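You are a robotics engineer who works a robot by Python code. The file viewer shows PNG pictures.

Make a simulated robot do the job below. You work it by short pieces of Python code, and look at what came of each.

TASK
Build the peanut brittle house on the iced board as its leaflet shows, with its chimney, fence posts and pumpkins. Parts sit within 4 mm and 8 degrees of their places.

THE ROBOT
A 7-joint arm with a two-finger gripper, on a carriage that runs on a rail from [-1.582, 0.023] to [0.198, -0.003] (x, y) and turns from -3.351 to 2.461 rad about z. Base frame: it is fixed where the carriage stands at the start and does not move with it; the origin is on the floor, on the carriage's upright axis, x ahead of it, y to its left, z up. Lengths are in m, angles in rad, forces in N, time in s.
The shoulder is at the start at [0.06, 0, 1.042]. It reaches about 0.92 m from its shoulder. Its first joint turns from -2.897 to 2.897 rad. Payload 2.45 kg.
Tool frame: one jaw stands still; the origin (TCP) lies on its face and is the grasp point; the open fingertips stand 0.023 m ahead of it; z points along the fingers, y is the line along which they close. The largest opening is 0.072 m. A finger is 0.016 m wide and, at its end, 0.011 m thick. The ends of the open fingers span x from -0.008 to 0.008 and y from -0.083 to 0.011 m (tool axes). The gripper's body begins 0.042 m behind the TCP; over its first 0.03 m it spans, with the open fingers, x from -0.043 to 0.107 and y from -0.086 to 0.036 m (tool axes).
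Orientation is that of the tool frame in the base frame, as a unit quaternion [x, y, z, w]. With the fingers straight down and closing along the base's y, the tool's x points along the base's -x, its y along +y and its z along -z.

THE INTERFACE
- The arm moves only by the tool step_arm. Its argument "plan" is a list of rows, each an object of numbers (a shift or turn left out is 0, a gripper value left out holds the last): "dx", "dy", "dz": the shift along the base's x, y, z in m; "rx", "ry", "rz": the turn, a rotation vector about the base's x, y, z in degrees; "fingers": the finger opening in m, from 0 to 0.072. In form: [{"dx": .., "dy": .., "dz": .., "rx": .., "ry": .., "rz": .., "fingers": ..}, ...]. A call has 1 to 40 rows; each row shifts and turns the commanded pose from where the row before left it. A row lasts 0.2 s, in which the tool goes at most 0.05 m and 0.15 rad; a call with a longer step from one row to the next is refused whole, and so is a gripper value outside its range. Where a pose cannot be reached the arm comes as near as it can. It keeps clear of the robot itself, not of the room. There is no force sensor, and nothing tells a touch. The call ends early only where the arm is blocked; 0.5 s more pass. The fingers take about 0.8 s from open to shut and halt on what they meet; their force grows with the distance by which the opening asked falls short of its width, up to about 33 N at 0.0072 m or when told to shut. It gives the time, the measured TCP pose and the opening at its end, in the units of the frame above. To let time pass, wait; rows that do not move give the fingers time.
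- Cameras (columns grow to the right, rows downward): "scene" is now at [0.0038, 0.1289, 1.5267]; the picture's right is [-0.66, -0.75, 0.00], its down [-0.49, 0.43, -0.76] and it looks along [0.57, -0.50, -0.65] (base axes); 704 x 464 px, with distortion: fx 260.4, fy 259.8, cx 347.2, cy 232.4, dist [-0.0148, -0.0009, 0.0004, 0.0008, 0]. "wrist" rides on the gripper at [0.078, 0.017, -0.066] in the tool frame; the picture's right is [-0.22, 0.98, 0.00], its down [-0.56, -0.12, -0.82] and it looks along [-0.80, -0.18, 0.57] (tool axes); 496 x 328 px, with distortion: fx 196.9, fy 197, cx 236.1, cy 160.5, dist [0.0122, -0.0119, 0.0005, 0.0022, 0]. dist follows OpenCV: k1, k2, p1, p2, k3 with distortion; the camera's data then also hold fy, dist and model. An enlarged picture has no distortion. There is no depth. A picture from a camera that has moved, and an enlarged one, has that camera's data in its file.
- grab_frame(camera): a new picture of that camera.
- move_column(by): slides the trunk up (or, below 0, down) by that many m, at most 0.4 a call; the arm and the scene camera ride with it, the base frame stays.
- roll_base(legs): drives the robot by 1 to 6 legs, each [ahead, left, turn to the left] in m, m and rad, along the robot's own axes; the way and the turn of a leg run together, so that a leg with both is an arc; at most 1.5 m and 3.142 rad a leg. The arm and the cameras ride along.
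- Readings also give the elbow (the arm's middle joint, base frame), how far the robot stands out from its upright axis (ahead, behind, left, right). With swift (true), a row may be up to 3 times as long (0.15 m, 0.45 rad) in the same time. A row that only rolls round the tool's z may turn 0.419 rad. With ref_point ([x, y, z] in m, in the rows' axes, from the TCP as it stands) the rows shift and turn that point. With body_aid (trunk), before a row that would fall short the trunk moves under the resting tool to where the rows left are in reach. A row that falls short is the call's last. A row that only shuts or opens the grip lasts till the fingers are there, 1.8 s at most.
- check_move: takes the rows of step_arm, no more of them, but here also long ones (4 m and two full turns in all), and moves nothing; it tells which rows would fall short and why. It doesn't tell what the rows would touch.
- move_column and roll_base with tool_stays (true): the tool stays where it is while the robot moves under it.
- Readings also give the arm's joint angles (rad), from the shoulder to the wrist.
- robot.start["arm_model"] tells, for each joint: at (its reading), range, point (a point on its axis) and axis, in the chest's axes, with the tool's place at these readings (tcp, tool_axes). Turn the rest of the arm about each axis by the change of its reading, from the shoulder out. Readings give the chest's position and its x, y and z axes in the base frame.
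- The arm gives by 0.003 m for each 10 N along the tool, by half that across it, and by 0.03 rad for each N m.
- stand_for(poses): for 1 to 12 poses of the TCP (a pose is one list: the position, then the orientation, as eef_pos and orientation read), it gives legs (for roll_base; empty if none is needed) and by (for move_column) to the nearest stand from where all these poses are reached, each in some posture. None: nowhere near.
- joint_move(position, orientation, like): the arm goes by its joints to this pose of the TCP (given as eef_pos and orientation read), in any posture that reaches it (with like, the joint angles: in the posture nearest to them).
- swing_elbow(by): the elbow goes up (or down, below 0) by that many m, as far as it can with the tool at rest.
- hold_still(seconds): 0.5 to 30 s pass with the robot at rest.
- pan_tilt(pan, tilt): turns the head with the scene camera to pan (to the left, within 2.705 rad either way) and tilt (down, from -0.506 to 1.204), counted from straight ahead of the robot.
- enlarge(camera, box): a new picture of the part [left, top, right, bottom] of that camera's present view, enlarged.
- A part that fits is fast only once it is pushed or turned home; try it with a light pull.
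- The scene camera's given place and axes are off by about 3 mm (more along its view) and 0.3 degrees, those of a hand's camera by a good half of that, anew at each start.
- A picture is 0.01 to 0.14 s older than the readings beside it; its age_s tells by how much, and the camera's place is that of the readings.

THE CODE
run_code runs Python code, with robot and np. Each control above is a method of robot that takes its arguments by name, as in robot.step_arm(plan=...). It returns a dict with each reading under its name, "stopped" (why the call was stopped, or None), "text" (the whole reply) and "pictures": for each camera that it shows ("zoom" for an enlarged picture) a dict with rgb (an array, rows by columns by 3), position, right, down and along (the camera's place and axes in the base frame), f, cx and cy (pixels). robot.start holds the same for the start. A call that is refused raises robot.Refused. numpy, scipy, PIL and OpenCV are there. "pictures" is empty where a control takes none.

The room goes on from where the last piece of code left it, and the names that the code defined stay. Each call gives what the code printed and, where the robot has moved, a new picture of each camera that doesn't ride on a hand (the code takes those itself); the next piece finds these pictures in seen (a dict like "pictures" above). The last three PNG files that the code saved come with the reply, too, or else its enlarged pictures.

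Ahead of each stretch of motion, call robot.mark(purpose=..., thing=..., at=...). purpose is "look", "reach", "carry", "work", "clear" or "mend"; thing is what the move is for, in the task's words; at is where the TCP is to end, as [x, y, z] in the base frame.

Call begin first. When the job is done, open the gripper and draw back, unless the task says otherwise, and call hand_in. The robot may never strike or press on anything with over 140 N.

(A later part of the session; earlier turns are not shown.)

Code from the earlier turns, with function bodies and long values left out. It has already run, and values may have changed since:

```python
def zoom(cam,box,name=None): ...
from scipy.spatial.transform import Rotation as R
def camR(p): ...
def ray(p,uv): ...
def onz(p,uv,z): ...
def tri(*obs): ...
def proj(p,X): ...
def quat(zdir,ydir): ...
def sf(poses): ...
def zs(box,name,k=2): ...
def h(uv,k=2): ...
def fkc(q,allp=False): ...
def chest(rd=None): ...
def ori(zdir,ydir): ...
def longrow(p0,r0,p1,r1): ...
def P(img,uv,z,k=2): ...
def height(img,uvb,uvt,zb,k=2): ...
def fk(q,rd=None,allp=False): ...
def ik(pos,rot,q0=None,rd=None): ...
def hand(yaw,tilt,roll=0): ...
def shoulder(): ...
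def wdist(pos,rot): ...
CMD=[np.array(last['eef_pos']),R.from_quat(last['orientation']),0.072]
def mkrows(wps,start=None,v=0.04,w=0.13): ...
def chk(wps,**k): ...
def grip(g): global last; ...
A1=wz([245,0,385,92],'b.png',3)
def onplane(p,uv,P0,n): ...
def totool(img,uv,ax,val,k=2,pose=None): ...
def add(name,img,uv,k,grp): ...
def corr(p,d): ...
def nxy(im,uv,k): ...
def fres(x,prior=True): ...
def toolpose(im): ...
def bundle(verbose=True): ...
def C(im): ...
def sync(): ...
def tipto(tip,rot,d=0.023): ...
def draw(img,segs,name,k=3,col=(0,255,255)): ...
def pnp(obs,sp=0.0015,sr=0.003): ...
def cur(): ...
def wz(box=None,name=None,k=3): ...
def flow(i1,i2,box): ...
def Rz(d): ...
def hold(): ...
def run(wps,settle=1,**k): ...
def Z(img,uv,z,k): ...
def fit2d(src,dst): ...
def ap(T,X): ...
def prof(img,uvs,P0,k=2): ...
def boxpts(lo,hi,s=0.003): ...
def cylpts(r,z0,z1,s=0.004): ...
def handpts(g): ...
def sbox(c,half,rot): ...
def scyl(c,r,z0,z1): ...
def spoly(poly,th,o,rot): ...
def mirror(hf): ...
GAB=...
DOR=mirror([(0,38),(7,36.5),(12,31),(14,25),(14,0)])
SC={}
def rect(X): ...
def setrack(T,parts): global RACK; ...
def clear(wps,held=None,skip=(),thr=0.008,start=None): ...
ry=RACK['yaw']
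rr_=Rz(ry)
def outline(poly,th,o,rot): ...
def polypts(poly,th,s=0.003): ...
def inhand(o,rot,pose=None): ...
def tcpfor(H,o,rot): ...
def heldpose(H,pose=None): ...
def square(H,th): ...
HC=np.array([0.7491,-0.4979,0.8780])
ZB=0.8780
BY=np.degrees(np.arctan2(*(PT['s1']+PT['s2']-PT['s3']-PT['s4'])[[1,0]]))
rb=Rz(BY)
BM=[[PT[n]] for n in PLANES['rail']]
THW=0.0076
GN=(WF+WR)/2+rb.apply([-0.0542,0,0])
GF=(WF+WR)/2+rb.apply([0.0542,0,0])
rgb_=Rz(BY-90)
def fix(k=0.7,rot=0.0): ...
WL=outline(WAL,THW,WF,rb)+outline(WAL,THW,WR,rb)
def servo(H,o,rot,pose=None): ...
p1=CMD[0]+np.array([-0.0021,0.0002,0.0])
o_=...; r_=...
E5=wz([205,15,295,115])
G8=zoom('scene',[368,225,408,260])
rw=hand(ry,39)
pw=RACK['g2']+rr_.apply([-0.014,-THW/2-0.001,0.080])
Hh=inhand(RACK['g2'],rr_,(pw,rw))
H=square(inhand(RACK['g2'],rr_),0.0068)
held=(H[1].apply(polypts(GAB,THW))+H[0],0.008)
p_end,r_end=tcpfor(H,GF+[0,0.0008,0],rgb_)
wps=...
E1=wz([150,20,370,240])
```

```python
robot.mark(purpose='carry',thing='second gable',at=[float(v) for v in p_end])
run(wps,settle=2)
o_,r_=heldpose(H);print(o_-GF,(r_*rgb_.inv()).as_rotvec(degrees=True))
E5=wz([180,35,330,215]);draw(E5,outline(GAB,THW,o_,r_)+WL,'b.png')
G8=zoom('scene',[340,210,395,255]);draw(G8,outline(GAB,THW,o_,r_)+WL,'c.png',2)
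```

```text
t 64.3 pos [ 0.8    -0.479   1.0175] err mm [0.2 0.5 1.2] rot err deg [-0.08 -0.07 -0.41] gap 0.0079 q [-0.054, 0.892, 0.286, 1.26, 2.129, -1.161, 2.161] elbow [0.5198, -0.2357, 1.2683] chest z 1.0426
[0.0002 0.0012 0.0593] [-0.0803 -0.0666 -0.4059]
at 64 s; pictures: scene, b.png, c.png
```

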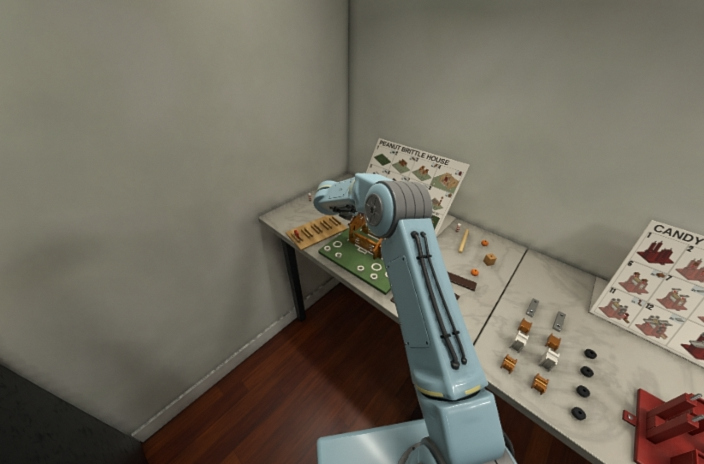

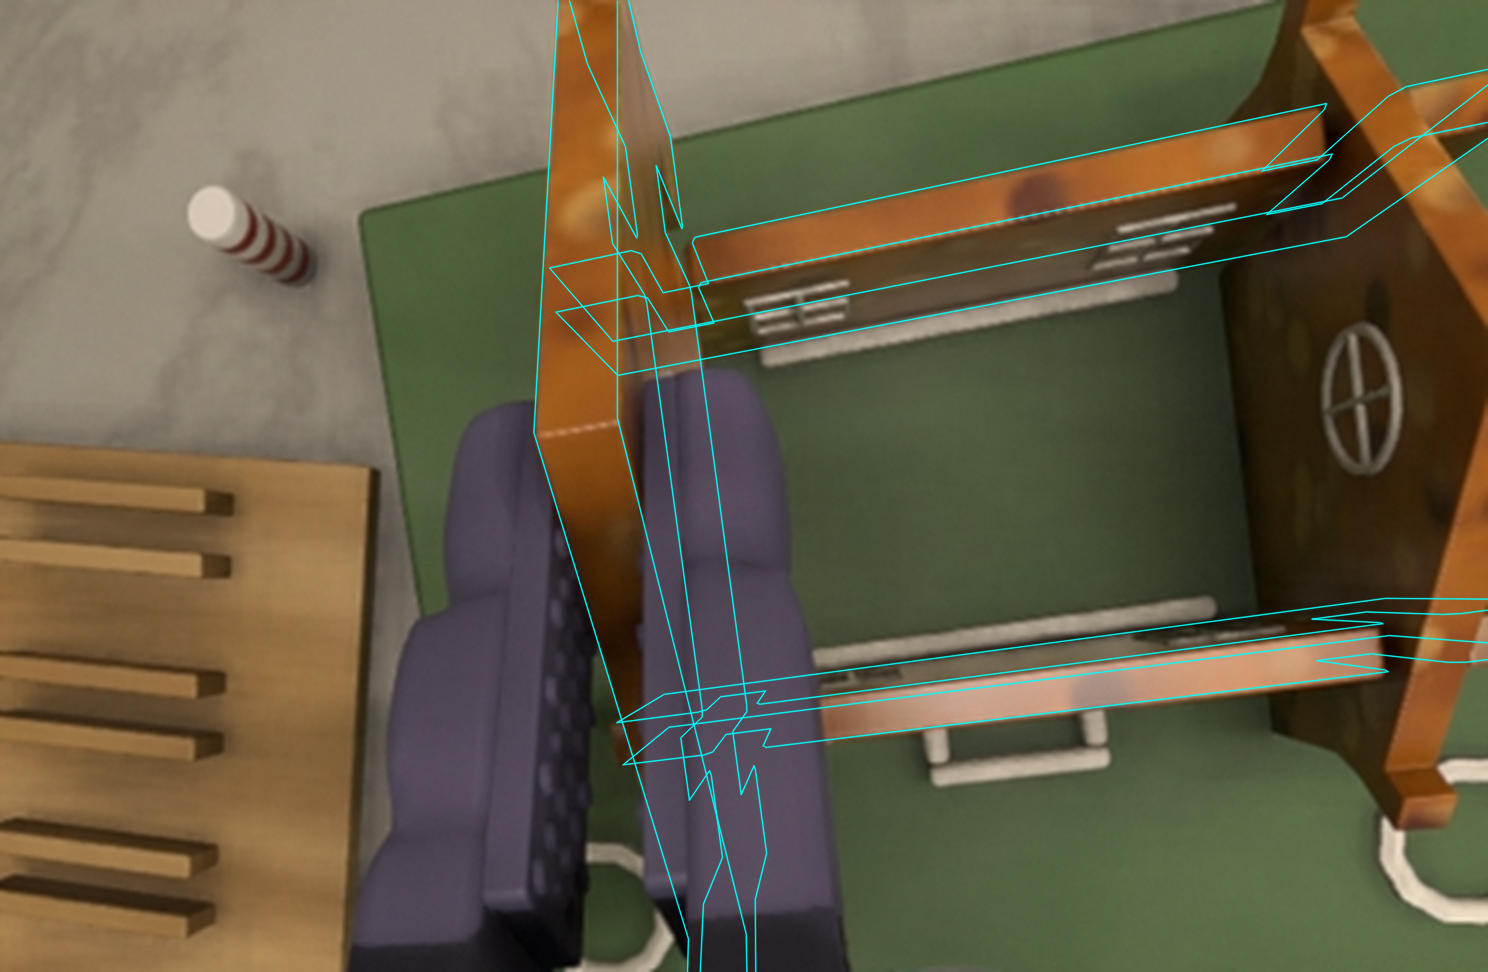

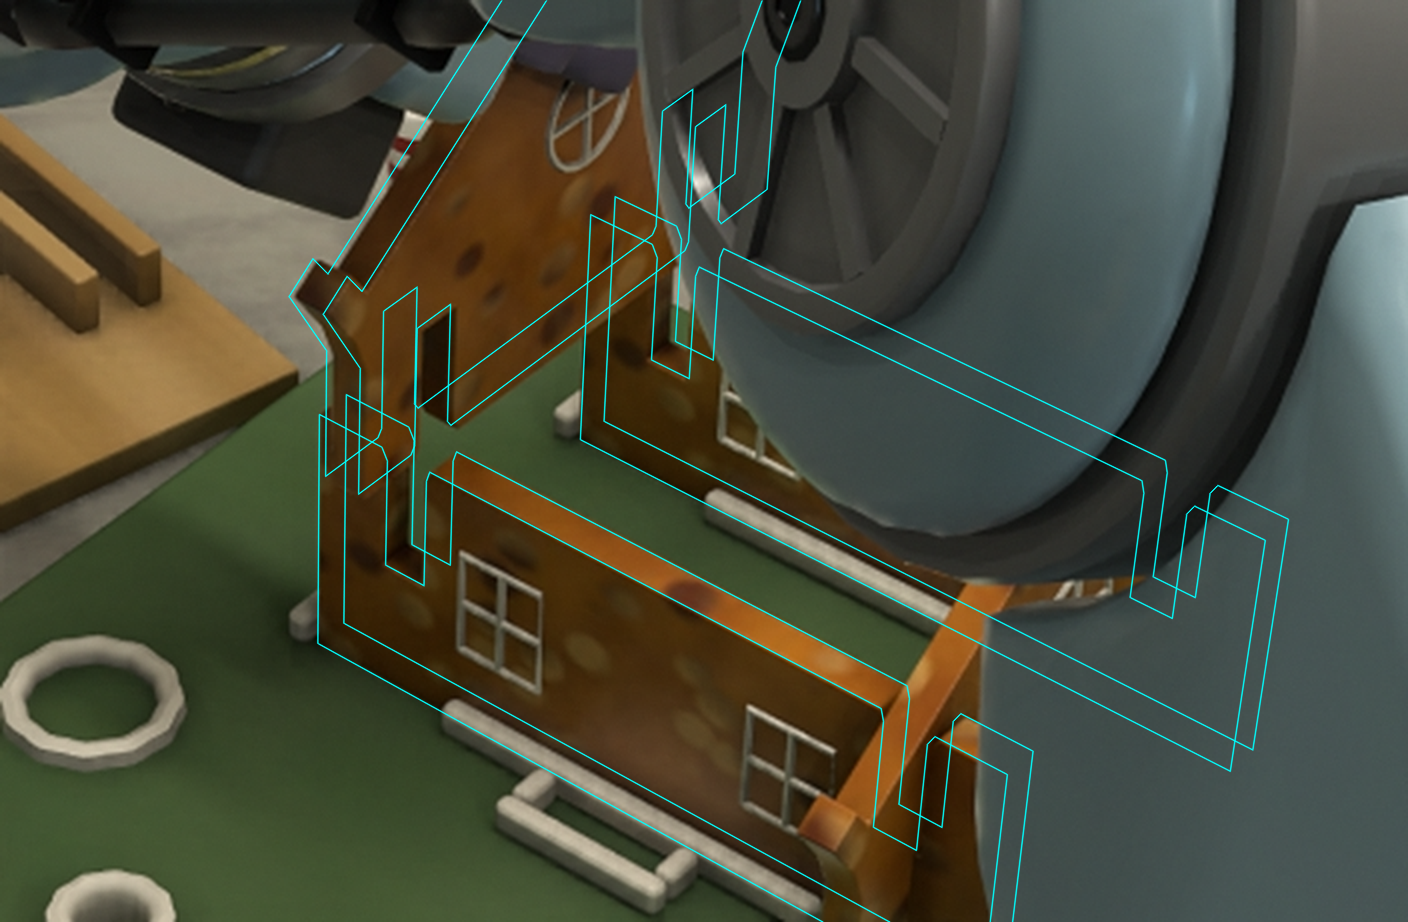

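```python
aim=GF+[0.0006,0.0007,0]
p1,r1=servo(H,aim+[0,0,0.031],rgb_)
r1=R.from_rotvec(0.7*(r1*CMD[1].inv()).as_rotvec())*CMD[1]
run([(p1,r1,None,0.009)])
o_,r_=heldpose(H);print(o_-GF,(r_*rgb_.inv()).as_rotvec(degrees=True))
e=(aim-o_)*[1,1,0]
p1=CMD[0]+(0.7*e if np.abs(e).max()>0.0006 else 0)
run([(p1+[0,0,-0.001],CMD[1]),(p1+[0,0,-0.009],CMD[1],None,0.003)])
o_,r_=heldpose(H);print(o_-GF,(r_*rgb_.inv()).as_rotvec(degrees=True))
if cur()[0][2]-CMD[0][2]<0.0025:
    run([(CMD[0]+[0,0,-(o_[2]-GF[2])+0.0003],CMD[1],None,0.006)])
    o_,r_=heldpose(H);print(o_-GF,(r_*rgb_.inv()).as_rotvec(degrees=True))
E5=wz([180,15,330,215]);draw(E5,outline(GAB,THW,o_,r_)+WL,'b.png')
G8=zoom('scene',[340,210,395,255]);draw(G8,outline(GAB,THW,GF,rgb_),'c.png',2)
```

```text
t 65.5 pos [ 0.8019 -0.4809  0.9883] err mm [ 1.8 -0.7  0.2] rot err deg [-0.04 -0.07 -0.18] gap 0.0079 q [-0.063, 0.932, 0.265, 1.271, 2.086, -1.121, 2.197] elbow [0.5268, -0.239, 1.2539] chest z 1.0426
[ 0.0022 -0.0005  0.03  ] [ 0.0199 -0.0238  0.1075]
t 66.6 pos [ 0.8    -0.4799  0.9796] err mm [ 1.  -0.6  0.5] rot err deg [ 0.02 -0.08 -0.14] gap 0.0079 q [-0.051, 0.941, 0.283, 1.285, 2.058, -1.122, 2.222] elbow [0.5233, -0.2367, 1.2521] chest z 1.0421
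[0.0003 0.0005 0.0213] [ 0.0725 -0.0309  0.1412]
t 67.7 pos [ 0.7992 -0.4803  0.9589] err mm [ 0.2 -1.   0.8] rot err deg [-0.1  -0.17 -0.27] gap 0.0079 q [-0.061, 0.969, 0.264, 1.292, 2.03, -1.101, 2.26] elbow [0.5298, -0.2447, 1.242] chest z 1.0422
[-0.0004 -0.      0.0006] [-0.0461 -0.1184  0.0184]
at 68 s; pictures: scene, b.png, c.png
```

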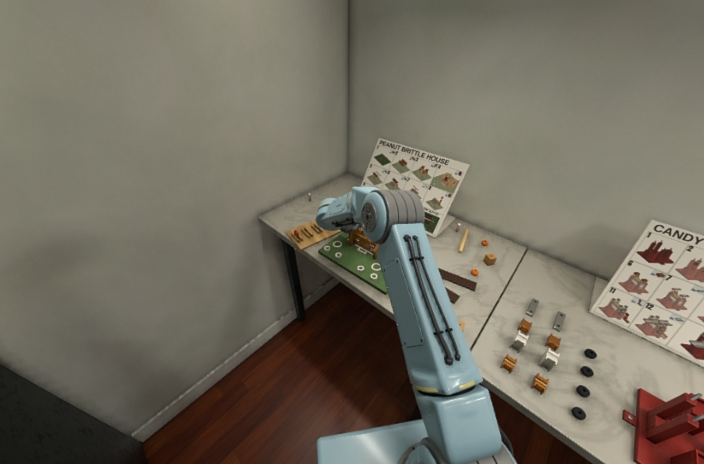

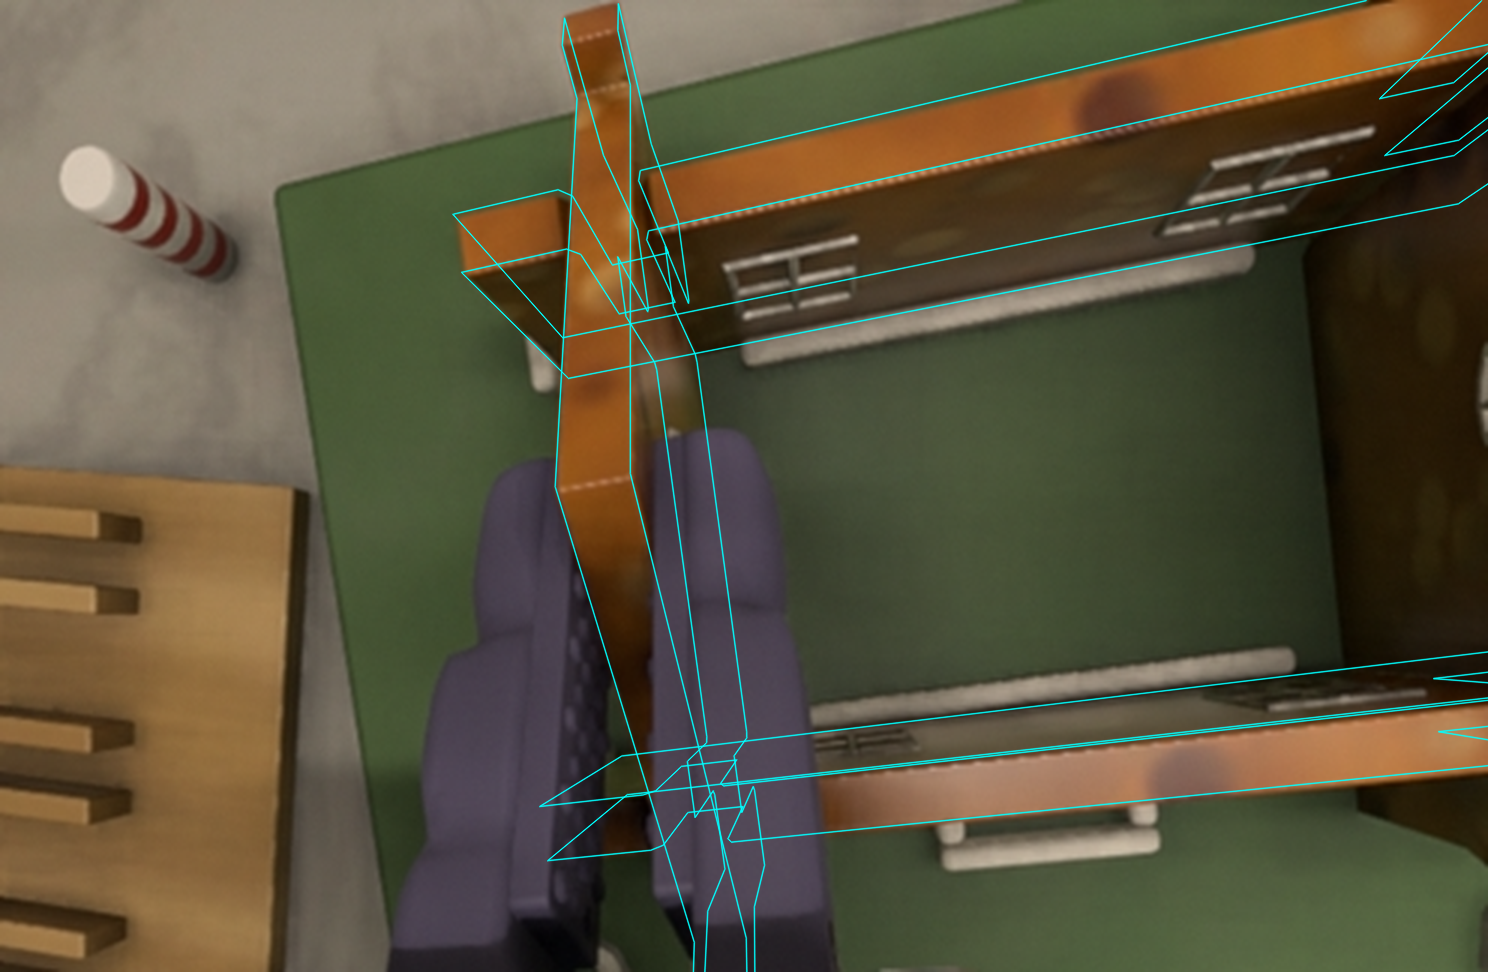

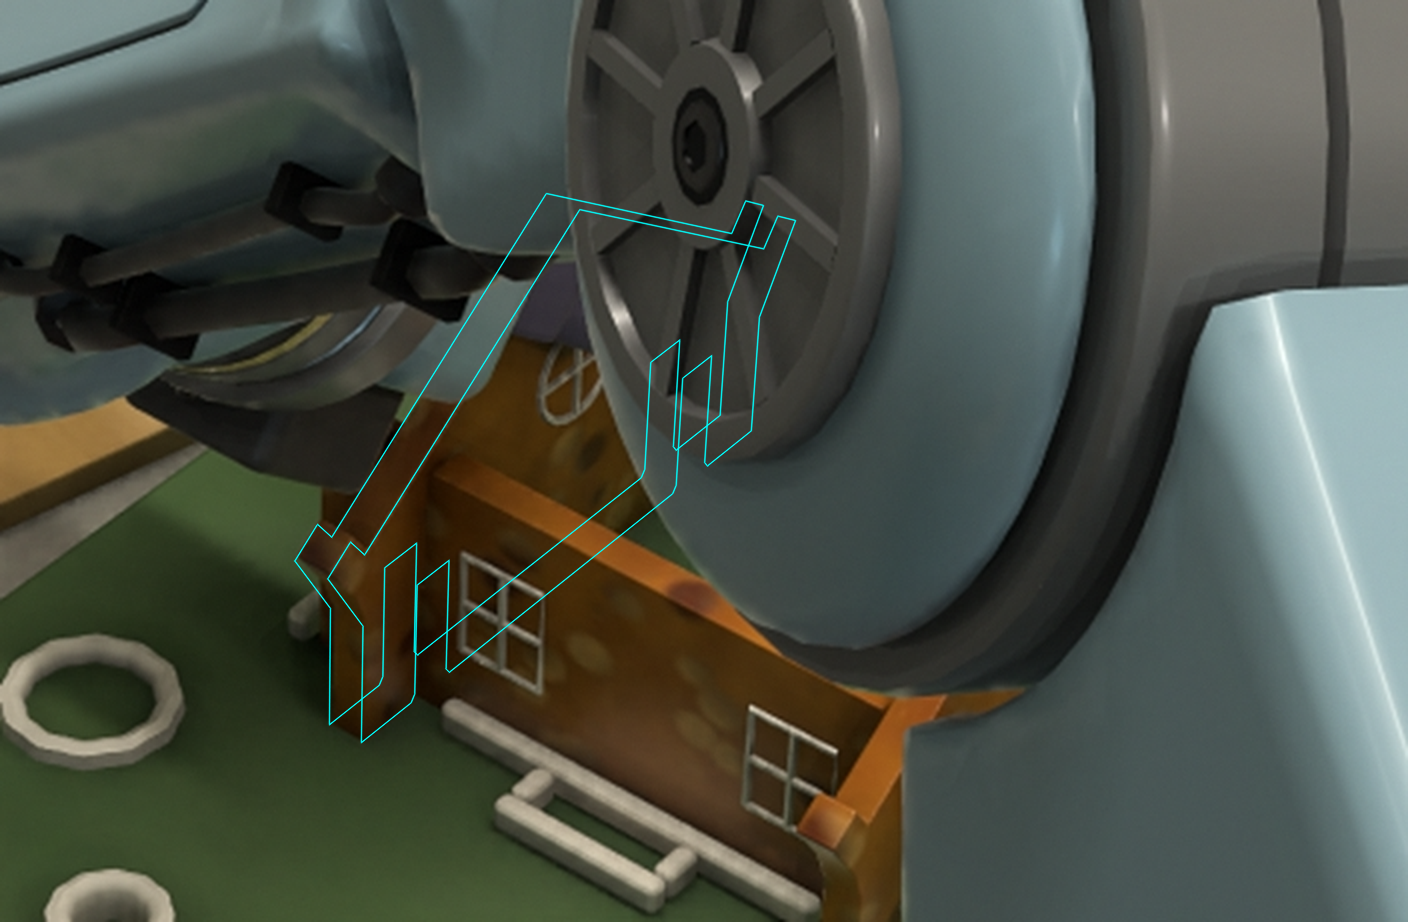

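```python
SC['gf']=spoly(GAB,THW,GF,rgb_)
robot.mark(purpose='clear',thing='second gable',at=[float(v) for v in CMD[0]+[-0.002,0.015,0.04]])
grip(0.022)
fix(0.5,0.5)
THD=0.0058
rw=hand(ry,60);pw=tipto(RACK['door']+rr_.apply([0.003,-THD/2-0.001,0.0225]),rw);print(wdist(pw,rw))
wps=[(CMD[0]+[-0.0015,0.001,0.004],CMD[1]),(CMD[0]+[-0.002,0.016,0.04],CMD[1]),(np.array([0.90,-0.39,0.985]),hand(-45,52)),(pw+rr_.apply([-0.012,-0.002,0.032]),rw)]
clear(wps+[(pw,rw)]);chk(wps+[(pw,rw)])
run(wps[:2],settle=0)
robot.mark(purpose='reach',thing='door',at=[float(v) for v in pw])
run(wps[2:])
E1=wz([180,50,300,170])
draw(E1,outline(DOR,THD,RACK['door'],rr_),'b.png')
E2=wz([300,130,496,328]);draw(E2,outline(GAB,THW,GF,rgb_)+outline(GAB,THW,GN,rgb_),'c.png')
```

```text
gap 0.0221 err mm [ 1.8 -0.1  0.1] rot err deg [-0.12 -0.15 -0.24] None
0.7131853809937679
clearance [(('fix', 'gf'), (0.0008, '1/53')), (('fix', 'door'), (0.0011, '53/53')), (('fix', 'rail_door'), (0.0055, '53/53'))]
15 rows; max wrist dist 0.7132 every row is in reach
t 69.2 pos [ 0.7977 -0.462   0.997 ] err mm [-0.1  1.3 -1.1] rot err deg [ 0.03 -0.12 -0.1 ] gap 0.0221 q [-0.075, 0.89, 0.274, 1.33, 2.087, -1.138, 2.238] elbow [0.5223, -0.2296, 1.2695] chest z 1.0421
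t 72.3 pos [ 0.971 -0.339  0.944] err mm [-0.9  1.3  0.3] rot err deg [-0.07  0.1  -0.04] gap 0.0221 q [0.019, 1.297, 1.04, 0.792, 2.321, -1.052, 0.489] elbow [0.5602, -0.2738, 1.1306] chest z 1.0401
at 72 s; pictures: scene, b.png, c.png
```

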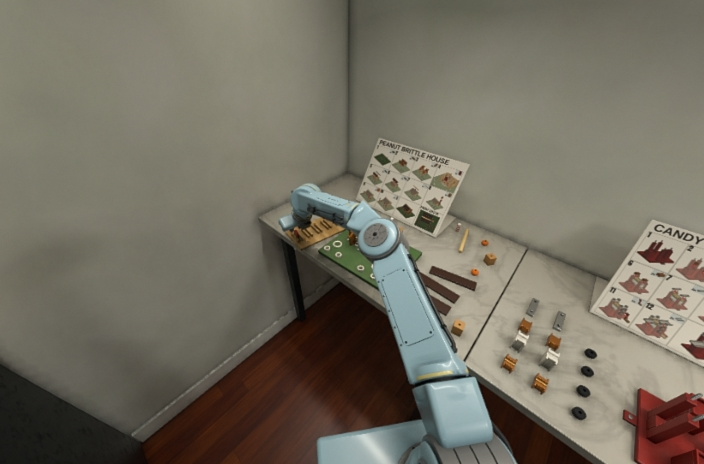

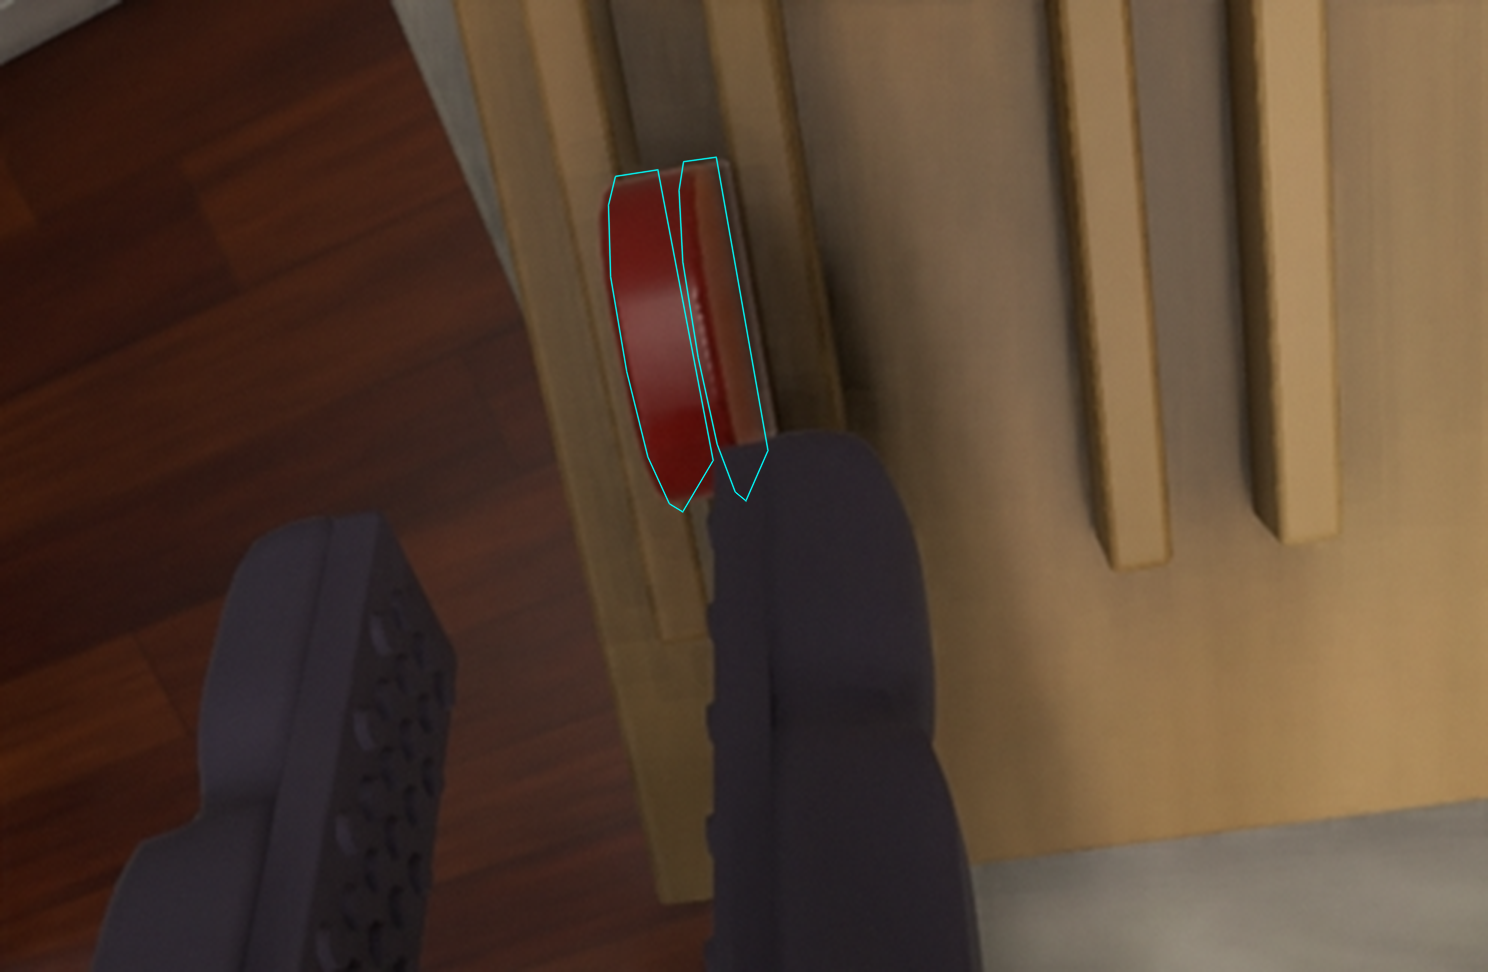

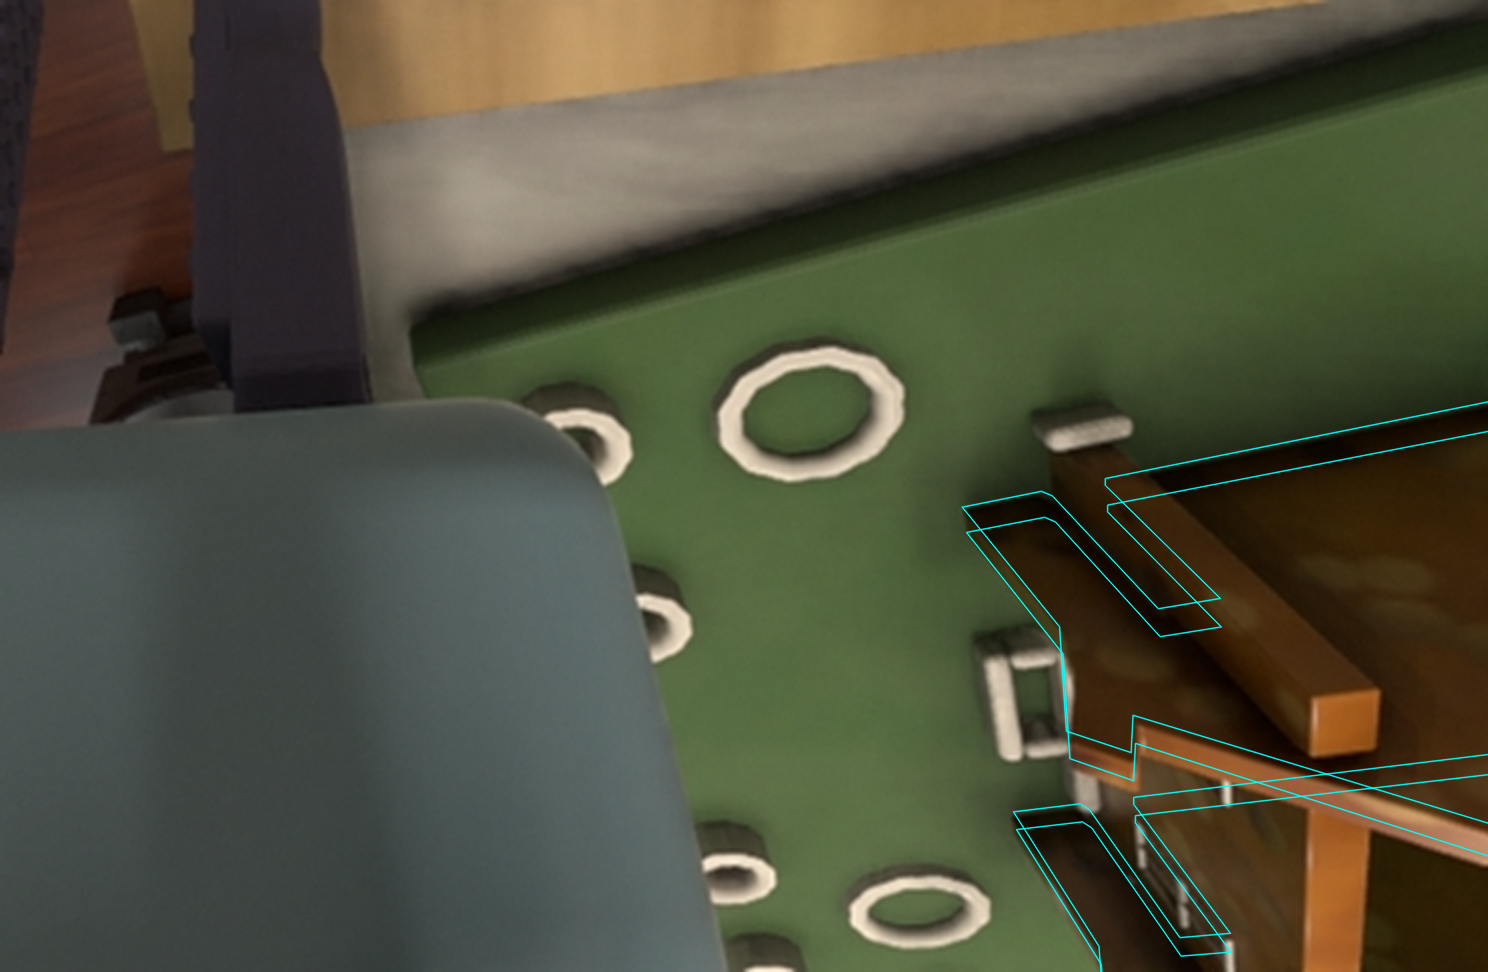

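```python
THD=0.0074
fix(0.6,0.5)
pw=tipto(RACK['door']+rr_.apply([0.003,-THD/2-0.0013,0.0222]),rw)
run([(pw,rw,None,0.015)])
grip(0.003)
H=square(inhand(RACK['door']+rr_.apply([0.0003,0,0]),rr_),0.0068);print(H[0])
del SC['door']
held=(H[1].apply(polypts(DOR,THD))+H[0],0.008)
DS=np.array([0.748,-0.392,ZB+0.0004])
p_end,r_end=tcpfor(H,DS,rb)
wps=[(CMD[0]+np.array([0,0,0.022]),CMD[1],None,0.012),tcpfor(H,(0.94,-0.345,0.912),Rz(-8)),tcpfor(H,(0.80,-0.375,0.912),Rz(0)),tcpfor(H,DS+[0.004,0.001,0.02],rb),(p_end+[0,0,0.004],r_end,None,0.012)]
clear(wps+[(p_end,r_end)],held);chk(wps+[(p_end,r_end)])
robot.mark(purpose='carry',thing='door',at=[float(v) for v in p_end])
run(wps)
o_,r_=heldpose(H);print(o_-DS,(r_*rb.inv()).as_rotvec(degrees=True))
E1=wz([170,20,400,240]);draw(E1,outline(DOR,THD,o_,r_)+BM,'b.png')
G8=zoom('scene',[340,225,400,275]);draw(G8,outline(DOR,THD,o_,r_),'c.png',2)
```

```text
t 73.4 pos [ 0.984  -0.3421  0.9113] err mm [ 0.1 -0.2 -0.2] rot err deg [ 0.03  0.06 -0.11] gap 0.0221 q [-0.028, 1.375, 1.044, 0.675, 2.316, -1.047, 0.431] elbow [0.574, -0.2617, 1.1026] chest z 1.0401
gap 0.0081 err mm [ 0.1 -0.2 -0.2] rot err deg [ 0.03  0.06 -0.12] None
[-0.0134 -0.0034  0.0406]
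clearance [(('held', 'rail_door'), (-0.0057, '1/51')), (('held', 'board'), (-0.0003, '51/51')), (('held', 'rack'), (0.0057, '1/51'))]
13 rows; max wrist dist 0.7158 every row is in reach
t 77.1 pos [ 0.7408 -0.3947  0.9229] err mm [ 1.4  1.  -1.4] rot err deg [ 0.02 -0.16 -0.12] gap 0.0081 q [0.675, 1.114, 1.133, 1.693, 2.121, -0.7, 0.325] elbow [0.349, -0.3974, 1.2069] chest z 1.0399
[0.0015 0.001  0.0026] [ 0.0241 -0.1635 -0.1157]
at 77 s; pictures: scene, b.png, c.png
```

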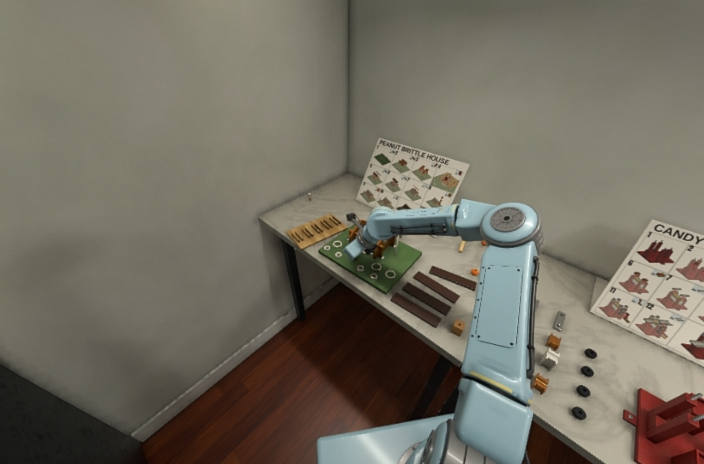

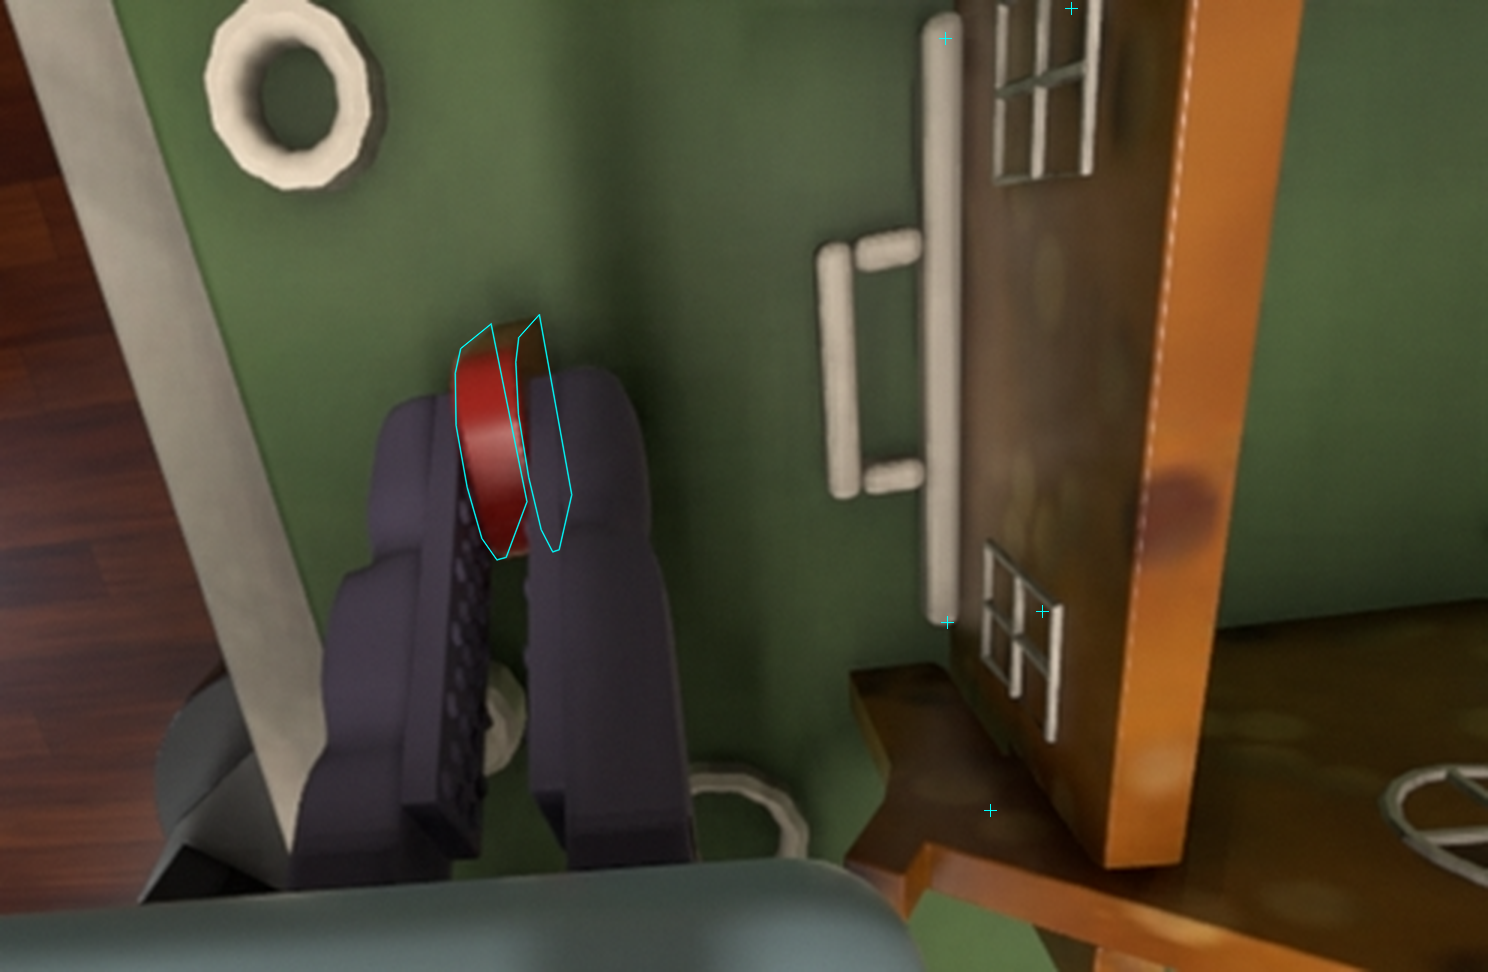

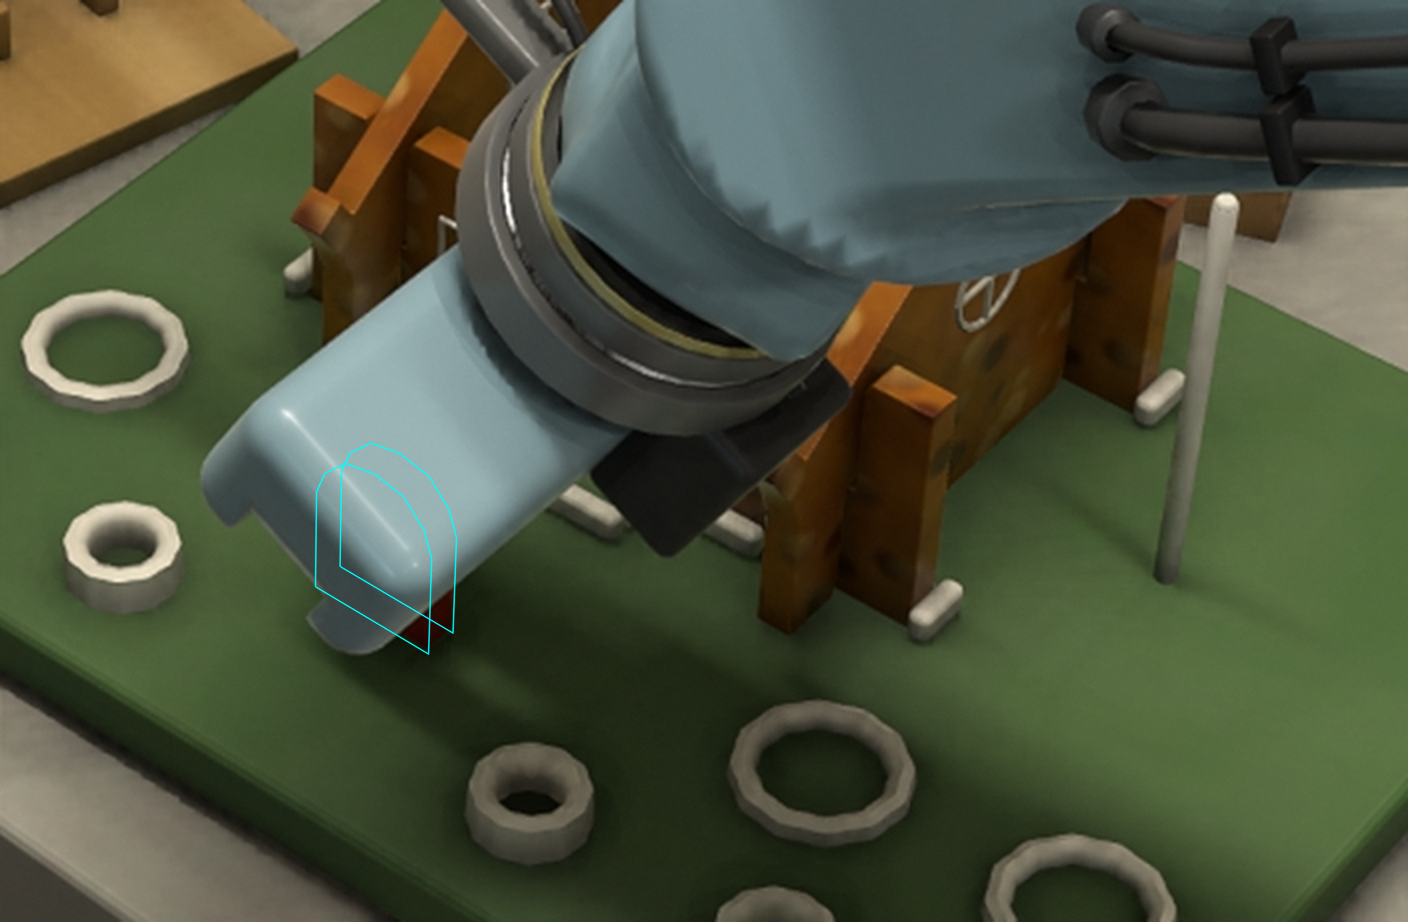

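```python
pk=[Z(E1,uv,0.8842,3) for uv in [(835,258),(844,486),(889,250),(894,476),(942,32),(942,612)]]
for v in pk: print(rb.inv().apply(v-HC))
pk2=[Z(A1,uv,0.8842,3) for uv in [(139,497),(184,762),(191,486),(235,743),(212,270),(317,912)]]
for v in pk2: print(rb.inv().apply(v-HC))
run([(CMD[0]+[0,0,-0.003],CMD[1],None,0.003)])
o_,r_=heldpose(H);print(o_-DS);DS2=np.r_[o_[:2],ZB+0.0004]
robot.mark(purpose='clear',thing='door',at=[float(v) for v in CMD[0]+[0,-0.003,0.03]])
grip(0.04)
SC['door']=spoly(DOR,THD,DS2,rb)
fix(0.5,0.5)
rw=hand(BY-90,66);pw=tipto(DS2+rb.apply([-0.014-0.0015,0.001,0.0145]),rw)
wps=[(CMD[0]+[0,-0.0025,0.001],CMD[1],None,0.003),(CMD[0]+[-0.003,-0.002,0.03],CMD[1]),(pw+[0.0,0.0,0.046],hand(-45,64)),(pw+[-0.002,0.008,0.03],rw)]
clear(wps+[(pw,rw)]);chk(wps+[(pw,rw)])
run(wps[:2],settle=0)
robot.mark(purpose='reach',thing='door',at=[float(v) for v in pw])
run(wps[2:])
E1=wz([110,0,330,200]);draw(E1,outline(DOR,THD,DS2,rb)+BM,'b.png')
```

```text
[0.0175 0.0615 0.0062]
[-0.0149  0.0618  0.0062]
[0.0171 0.0545 0.0062]
[-0.0145  0.0545  0.0062]
[0.0409 0.0477 0.0062]
[-0.0381  0.0478  0.0062]
[0.0165 0.0614 0.0062]
[-0.017   0.0615  0.0062]
[0.0161 0.0545 0.0062]
[-0.0163  0.0544  0.0062]
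[0.0402 0.0474 0.0062]
[-0.04    0.0473  0.0062]
t 77.7 pos [ 0.7401 -0.3958  0.9219] err mm [ 0.6 -0.1  0.6] rot err deg [ 0.01 -0.21 -0.16] gap 0.0081 q [0.682, 1.131, 1.145, 1.695, 2.094, -0.71, 0.342] elbow [0.3445, -0.401, 1.2029] chest z 1.0426
[ 0.0008 -0.0002  0.0016]
gap 0.0396 err mm [ 1.2 -0.2 -1.8] rot err deg [ 0.02 -0.21 -0.2 ] None
clearance [(('fix', 'door'), (0.0015, '45/45')), (('mov', 'f2'), (0.0063, '45/45'))]
16 rows; max wrist dist 0.5594 every row is in reach
t 79.3 pos [ 0.7371 -0.3982  0.949 ] err mm [ 0.  -0.4 -1.4] rot err deg [-0.05 -0.08 -0.02] gap 0.0396 q [0.705, 1.096, 1.187, 1.689, 2.169, -0.757, 0.311] elbow [0.3387, -0.3981, 1.2168] chest z 1.0423
t 82.2 pos [ 0.7307 -0.3745  0.9443] err mm [-0.3 -0.2  0.4] rot err deg [ 0.05 -0.21  0.05] gap 0.0396 q [0.086, 0.78, 0.447, 1.637, 2.398, -0.965, 2.042] elbow [0.4709, -0.2488, 1.3057] chest z 1.042
at 82 s; pictures: scene, b.png
```

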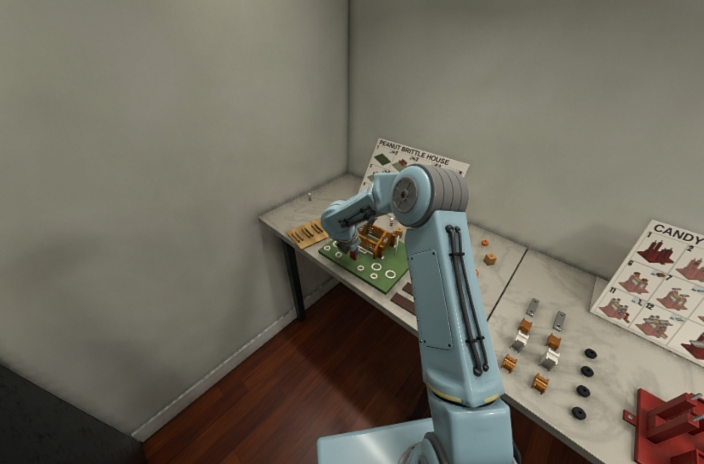

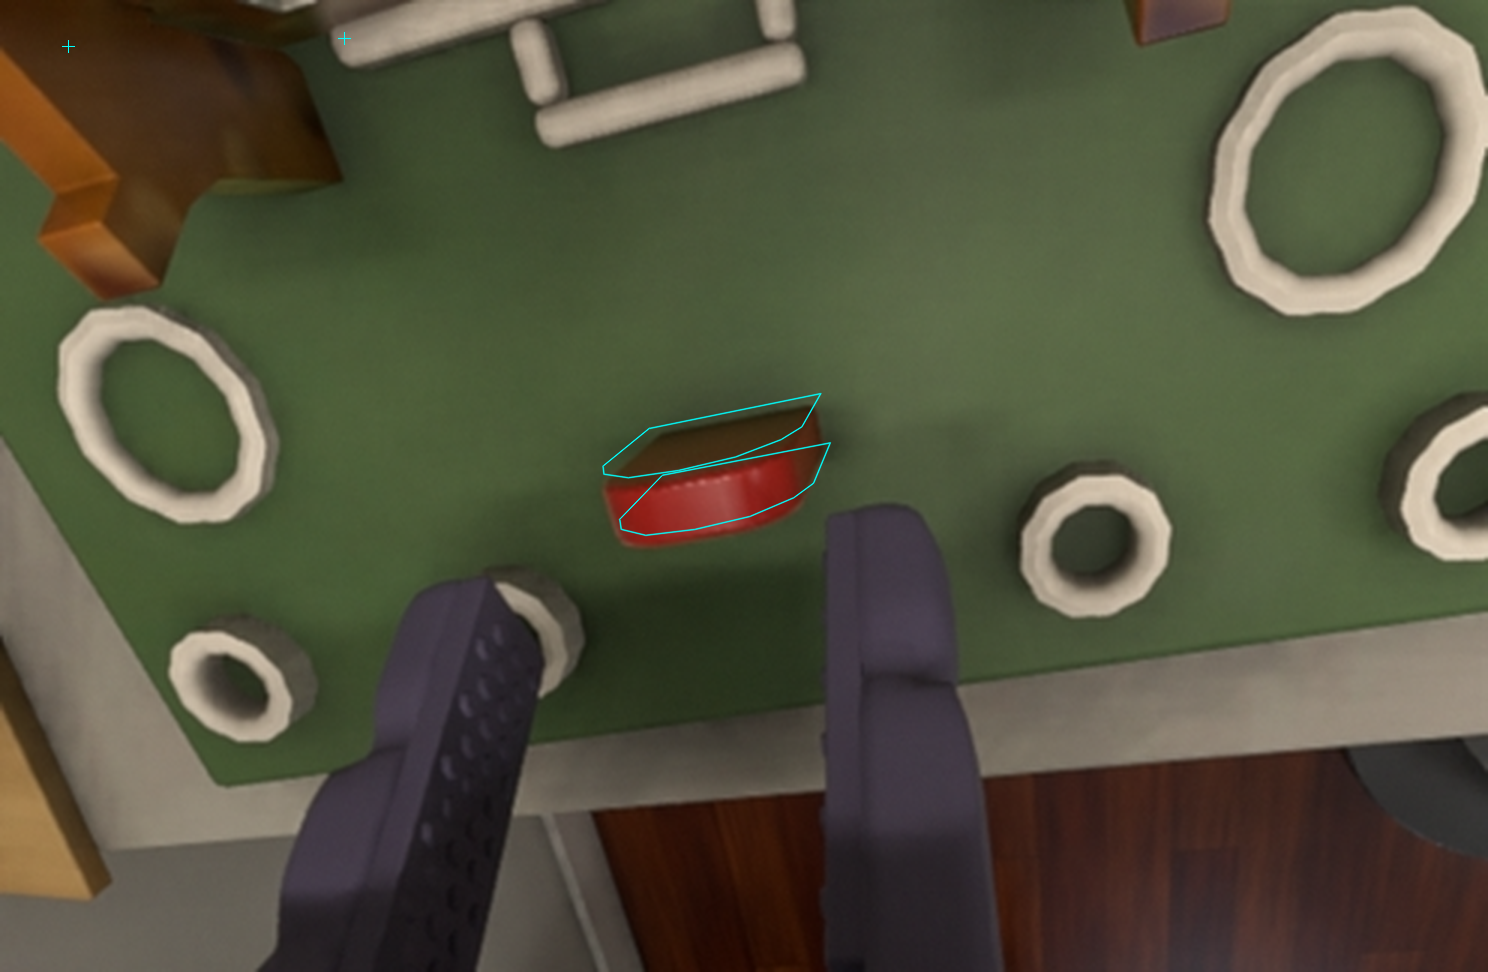

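```python
DS2=DS2+[0,0.0013,0];SC['door']=spoly(DOR,THD,DS2,rb)
pw=pw+[0.0002,0.0013,0]
run([(pw,rw,None,0.012)])
grip(0.024)
tp,tr=cur();H=inhand(DS2,rb);print(H[0]);H[0][1]=-0.0137
del SC['door']
held=(H[1].apply(polypts(DOR,THD))+H[0],0.028)
DP=HC+rb.apply([0,0.0544,0.0004])
E1=wz([170,60,290,150]);draw(E1,outline(DOR,THD,*heldpose(H)),'a.png')
p_end,r_end=tcpfor(H,DP+[0,0.0012,0],rb)
wps=[(CMD[0]+np.array([0,0,0.014]),CMD[1],None,0.012),(p_end+[0,0.006,0.016],r_end,None,0.02),(p_end+[0,0,0.010],r_end,None,0.008)]
clear(wps+[(p_end,r_end)],held);chk(wps+[(p_end,r_end)])
robot.mark(purpose='carry',thing='door',at=[float(v) for v in p_end])
run(wps)
o_,r_=heldpose(H);print(o_-DP,(r_*rb.inv()).as_rotvec(degrees=True))
PKT=[[HC+rb.apply([x,y,0.0062]) for x,y in s_] for s_ in ([(-0.0167,0.0615),(0.0167,0.0615)],[(-0.04,0.0473),(0.04,0.0473)],[(0.0162,0.0515),(0.0162,0.0575)],[(-0.0162,0.0515),(-0.0162,0.0575)])]
E1=wz([150,40,330,170]);draw(E1,outline(DOR,THD,o_,r_)+PKT,'b.png')
G8=zoom('scene',[348,232,388,262]);draw(G8,outline(DOR,THD,o_,r_)+PKT,'c.png',2)
```

```text
t 83.3 pos [ 0.7333 -0.3834  0.9141] err mm [ 0.1 -2.5  0.2] rot err deg [ 0.13 -0.13  0.22] gap 0.0396 q [0.091, 0.841, 0.442, 1.625, 2.33, -0.934, 2.073] elbow [0.4816, -0.2585, 1.286] chest z 1.0423
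gap 0.0254 err mm [ 0.4 -2.2  0.2] rot err deg [ 0.13 -0.13  0.27] None
[-0.0069 -0.0148  0.036 ]
clearance [(('held', 'rails_f'), (-0.0028, '15/15')), (('held', 'board'), (-0.0003, '15/15')), (('fix', 'wf'), (0.0033, '15/15')), (('mov', 'wf'), (0.0035, '15/15')), (('fix', 'rails_f'), (0.0049, '15/15')), (('mov', 'rails_f'), (0.0051, '15/15'))]
8 rows; max wrist dist 0.5884 every row is in reach
t 85.6 pos [ 0.7335 -0.4349  0.9243] err mm [-0.  -0.4  0.2] rot err deg [ 0.07 -0.06 -0.11] gap 0.0254 q [0.159, 0.88, 0.456, 1.503, 2.381, -0.967, 1.934] elbow [0.4754, -0.2812, 1.2727] chest z 1.0422
[0.     0.0008 0.0102] [ 0.0691 -0.0624 -0.1084]
at 86 s; pictures: scene, a.png, b.png, c.png
```

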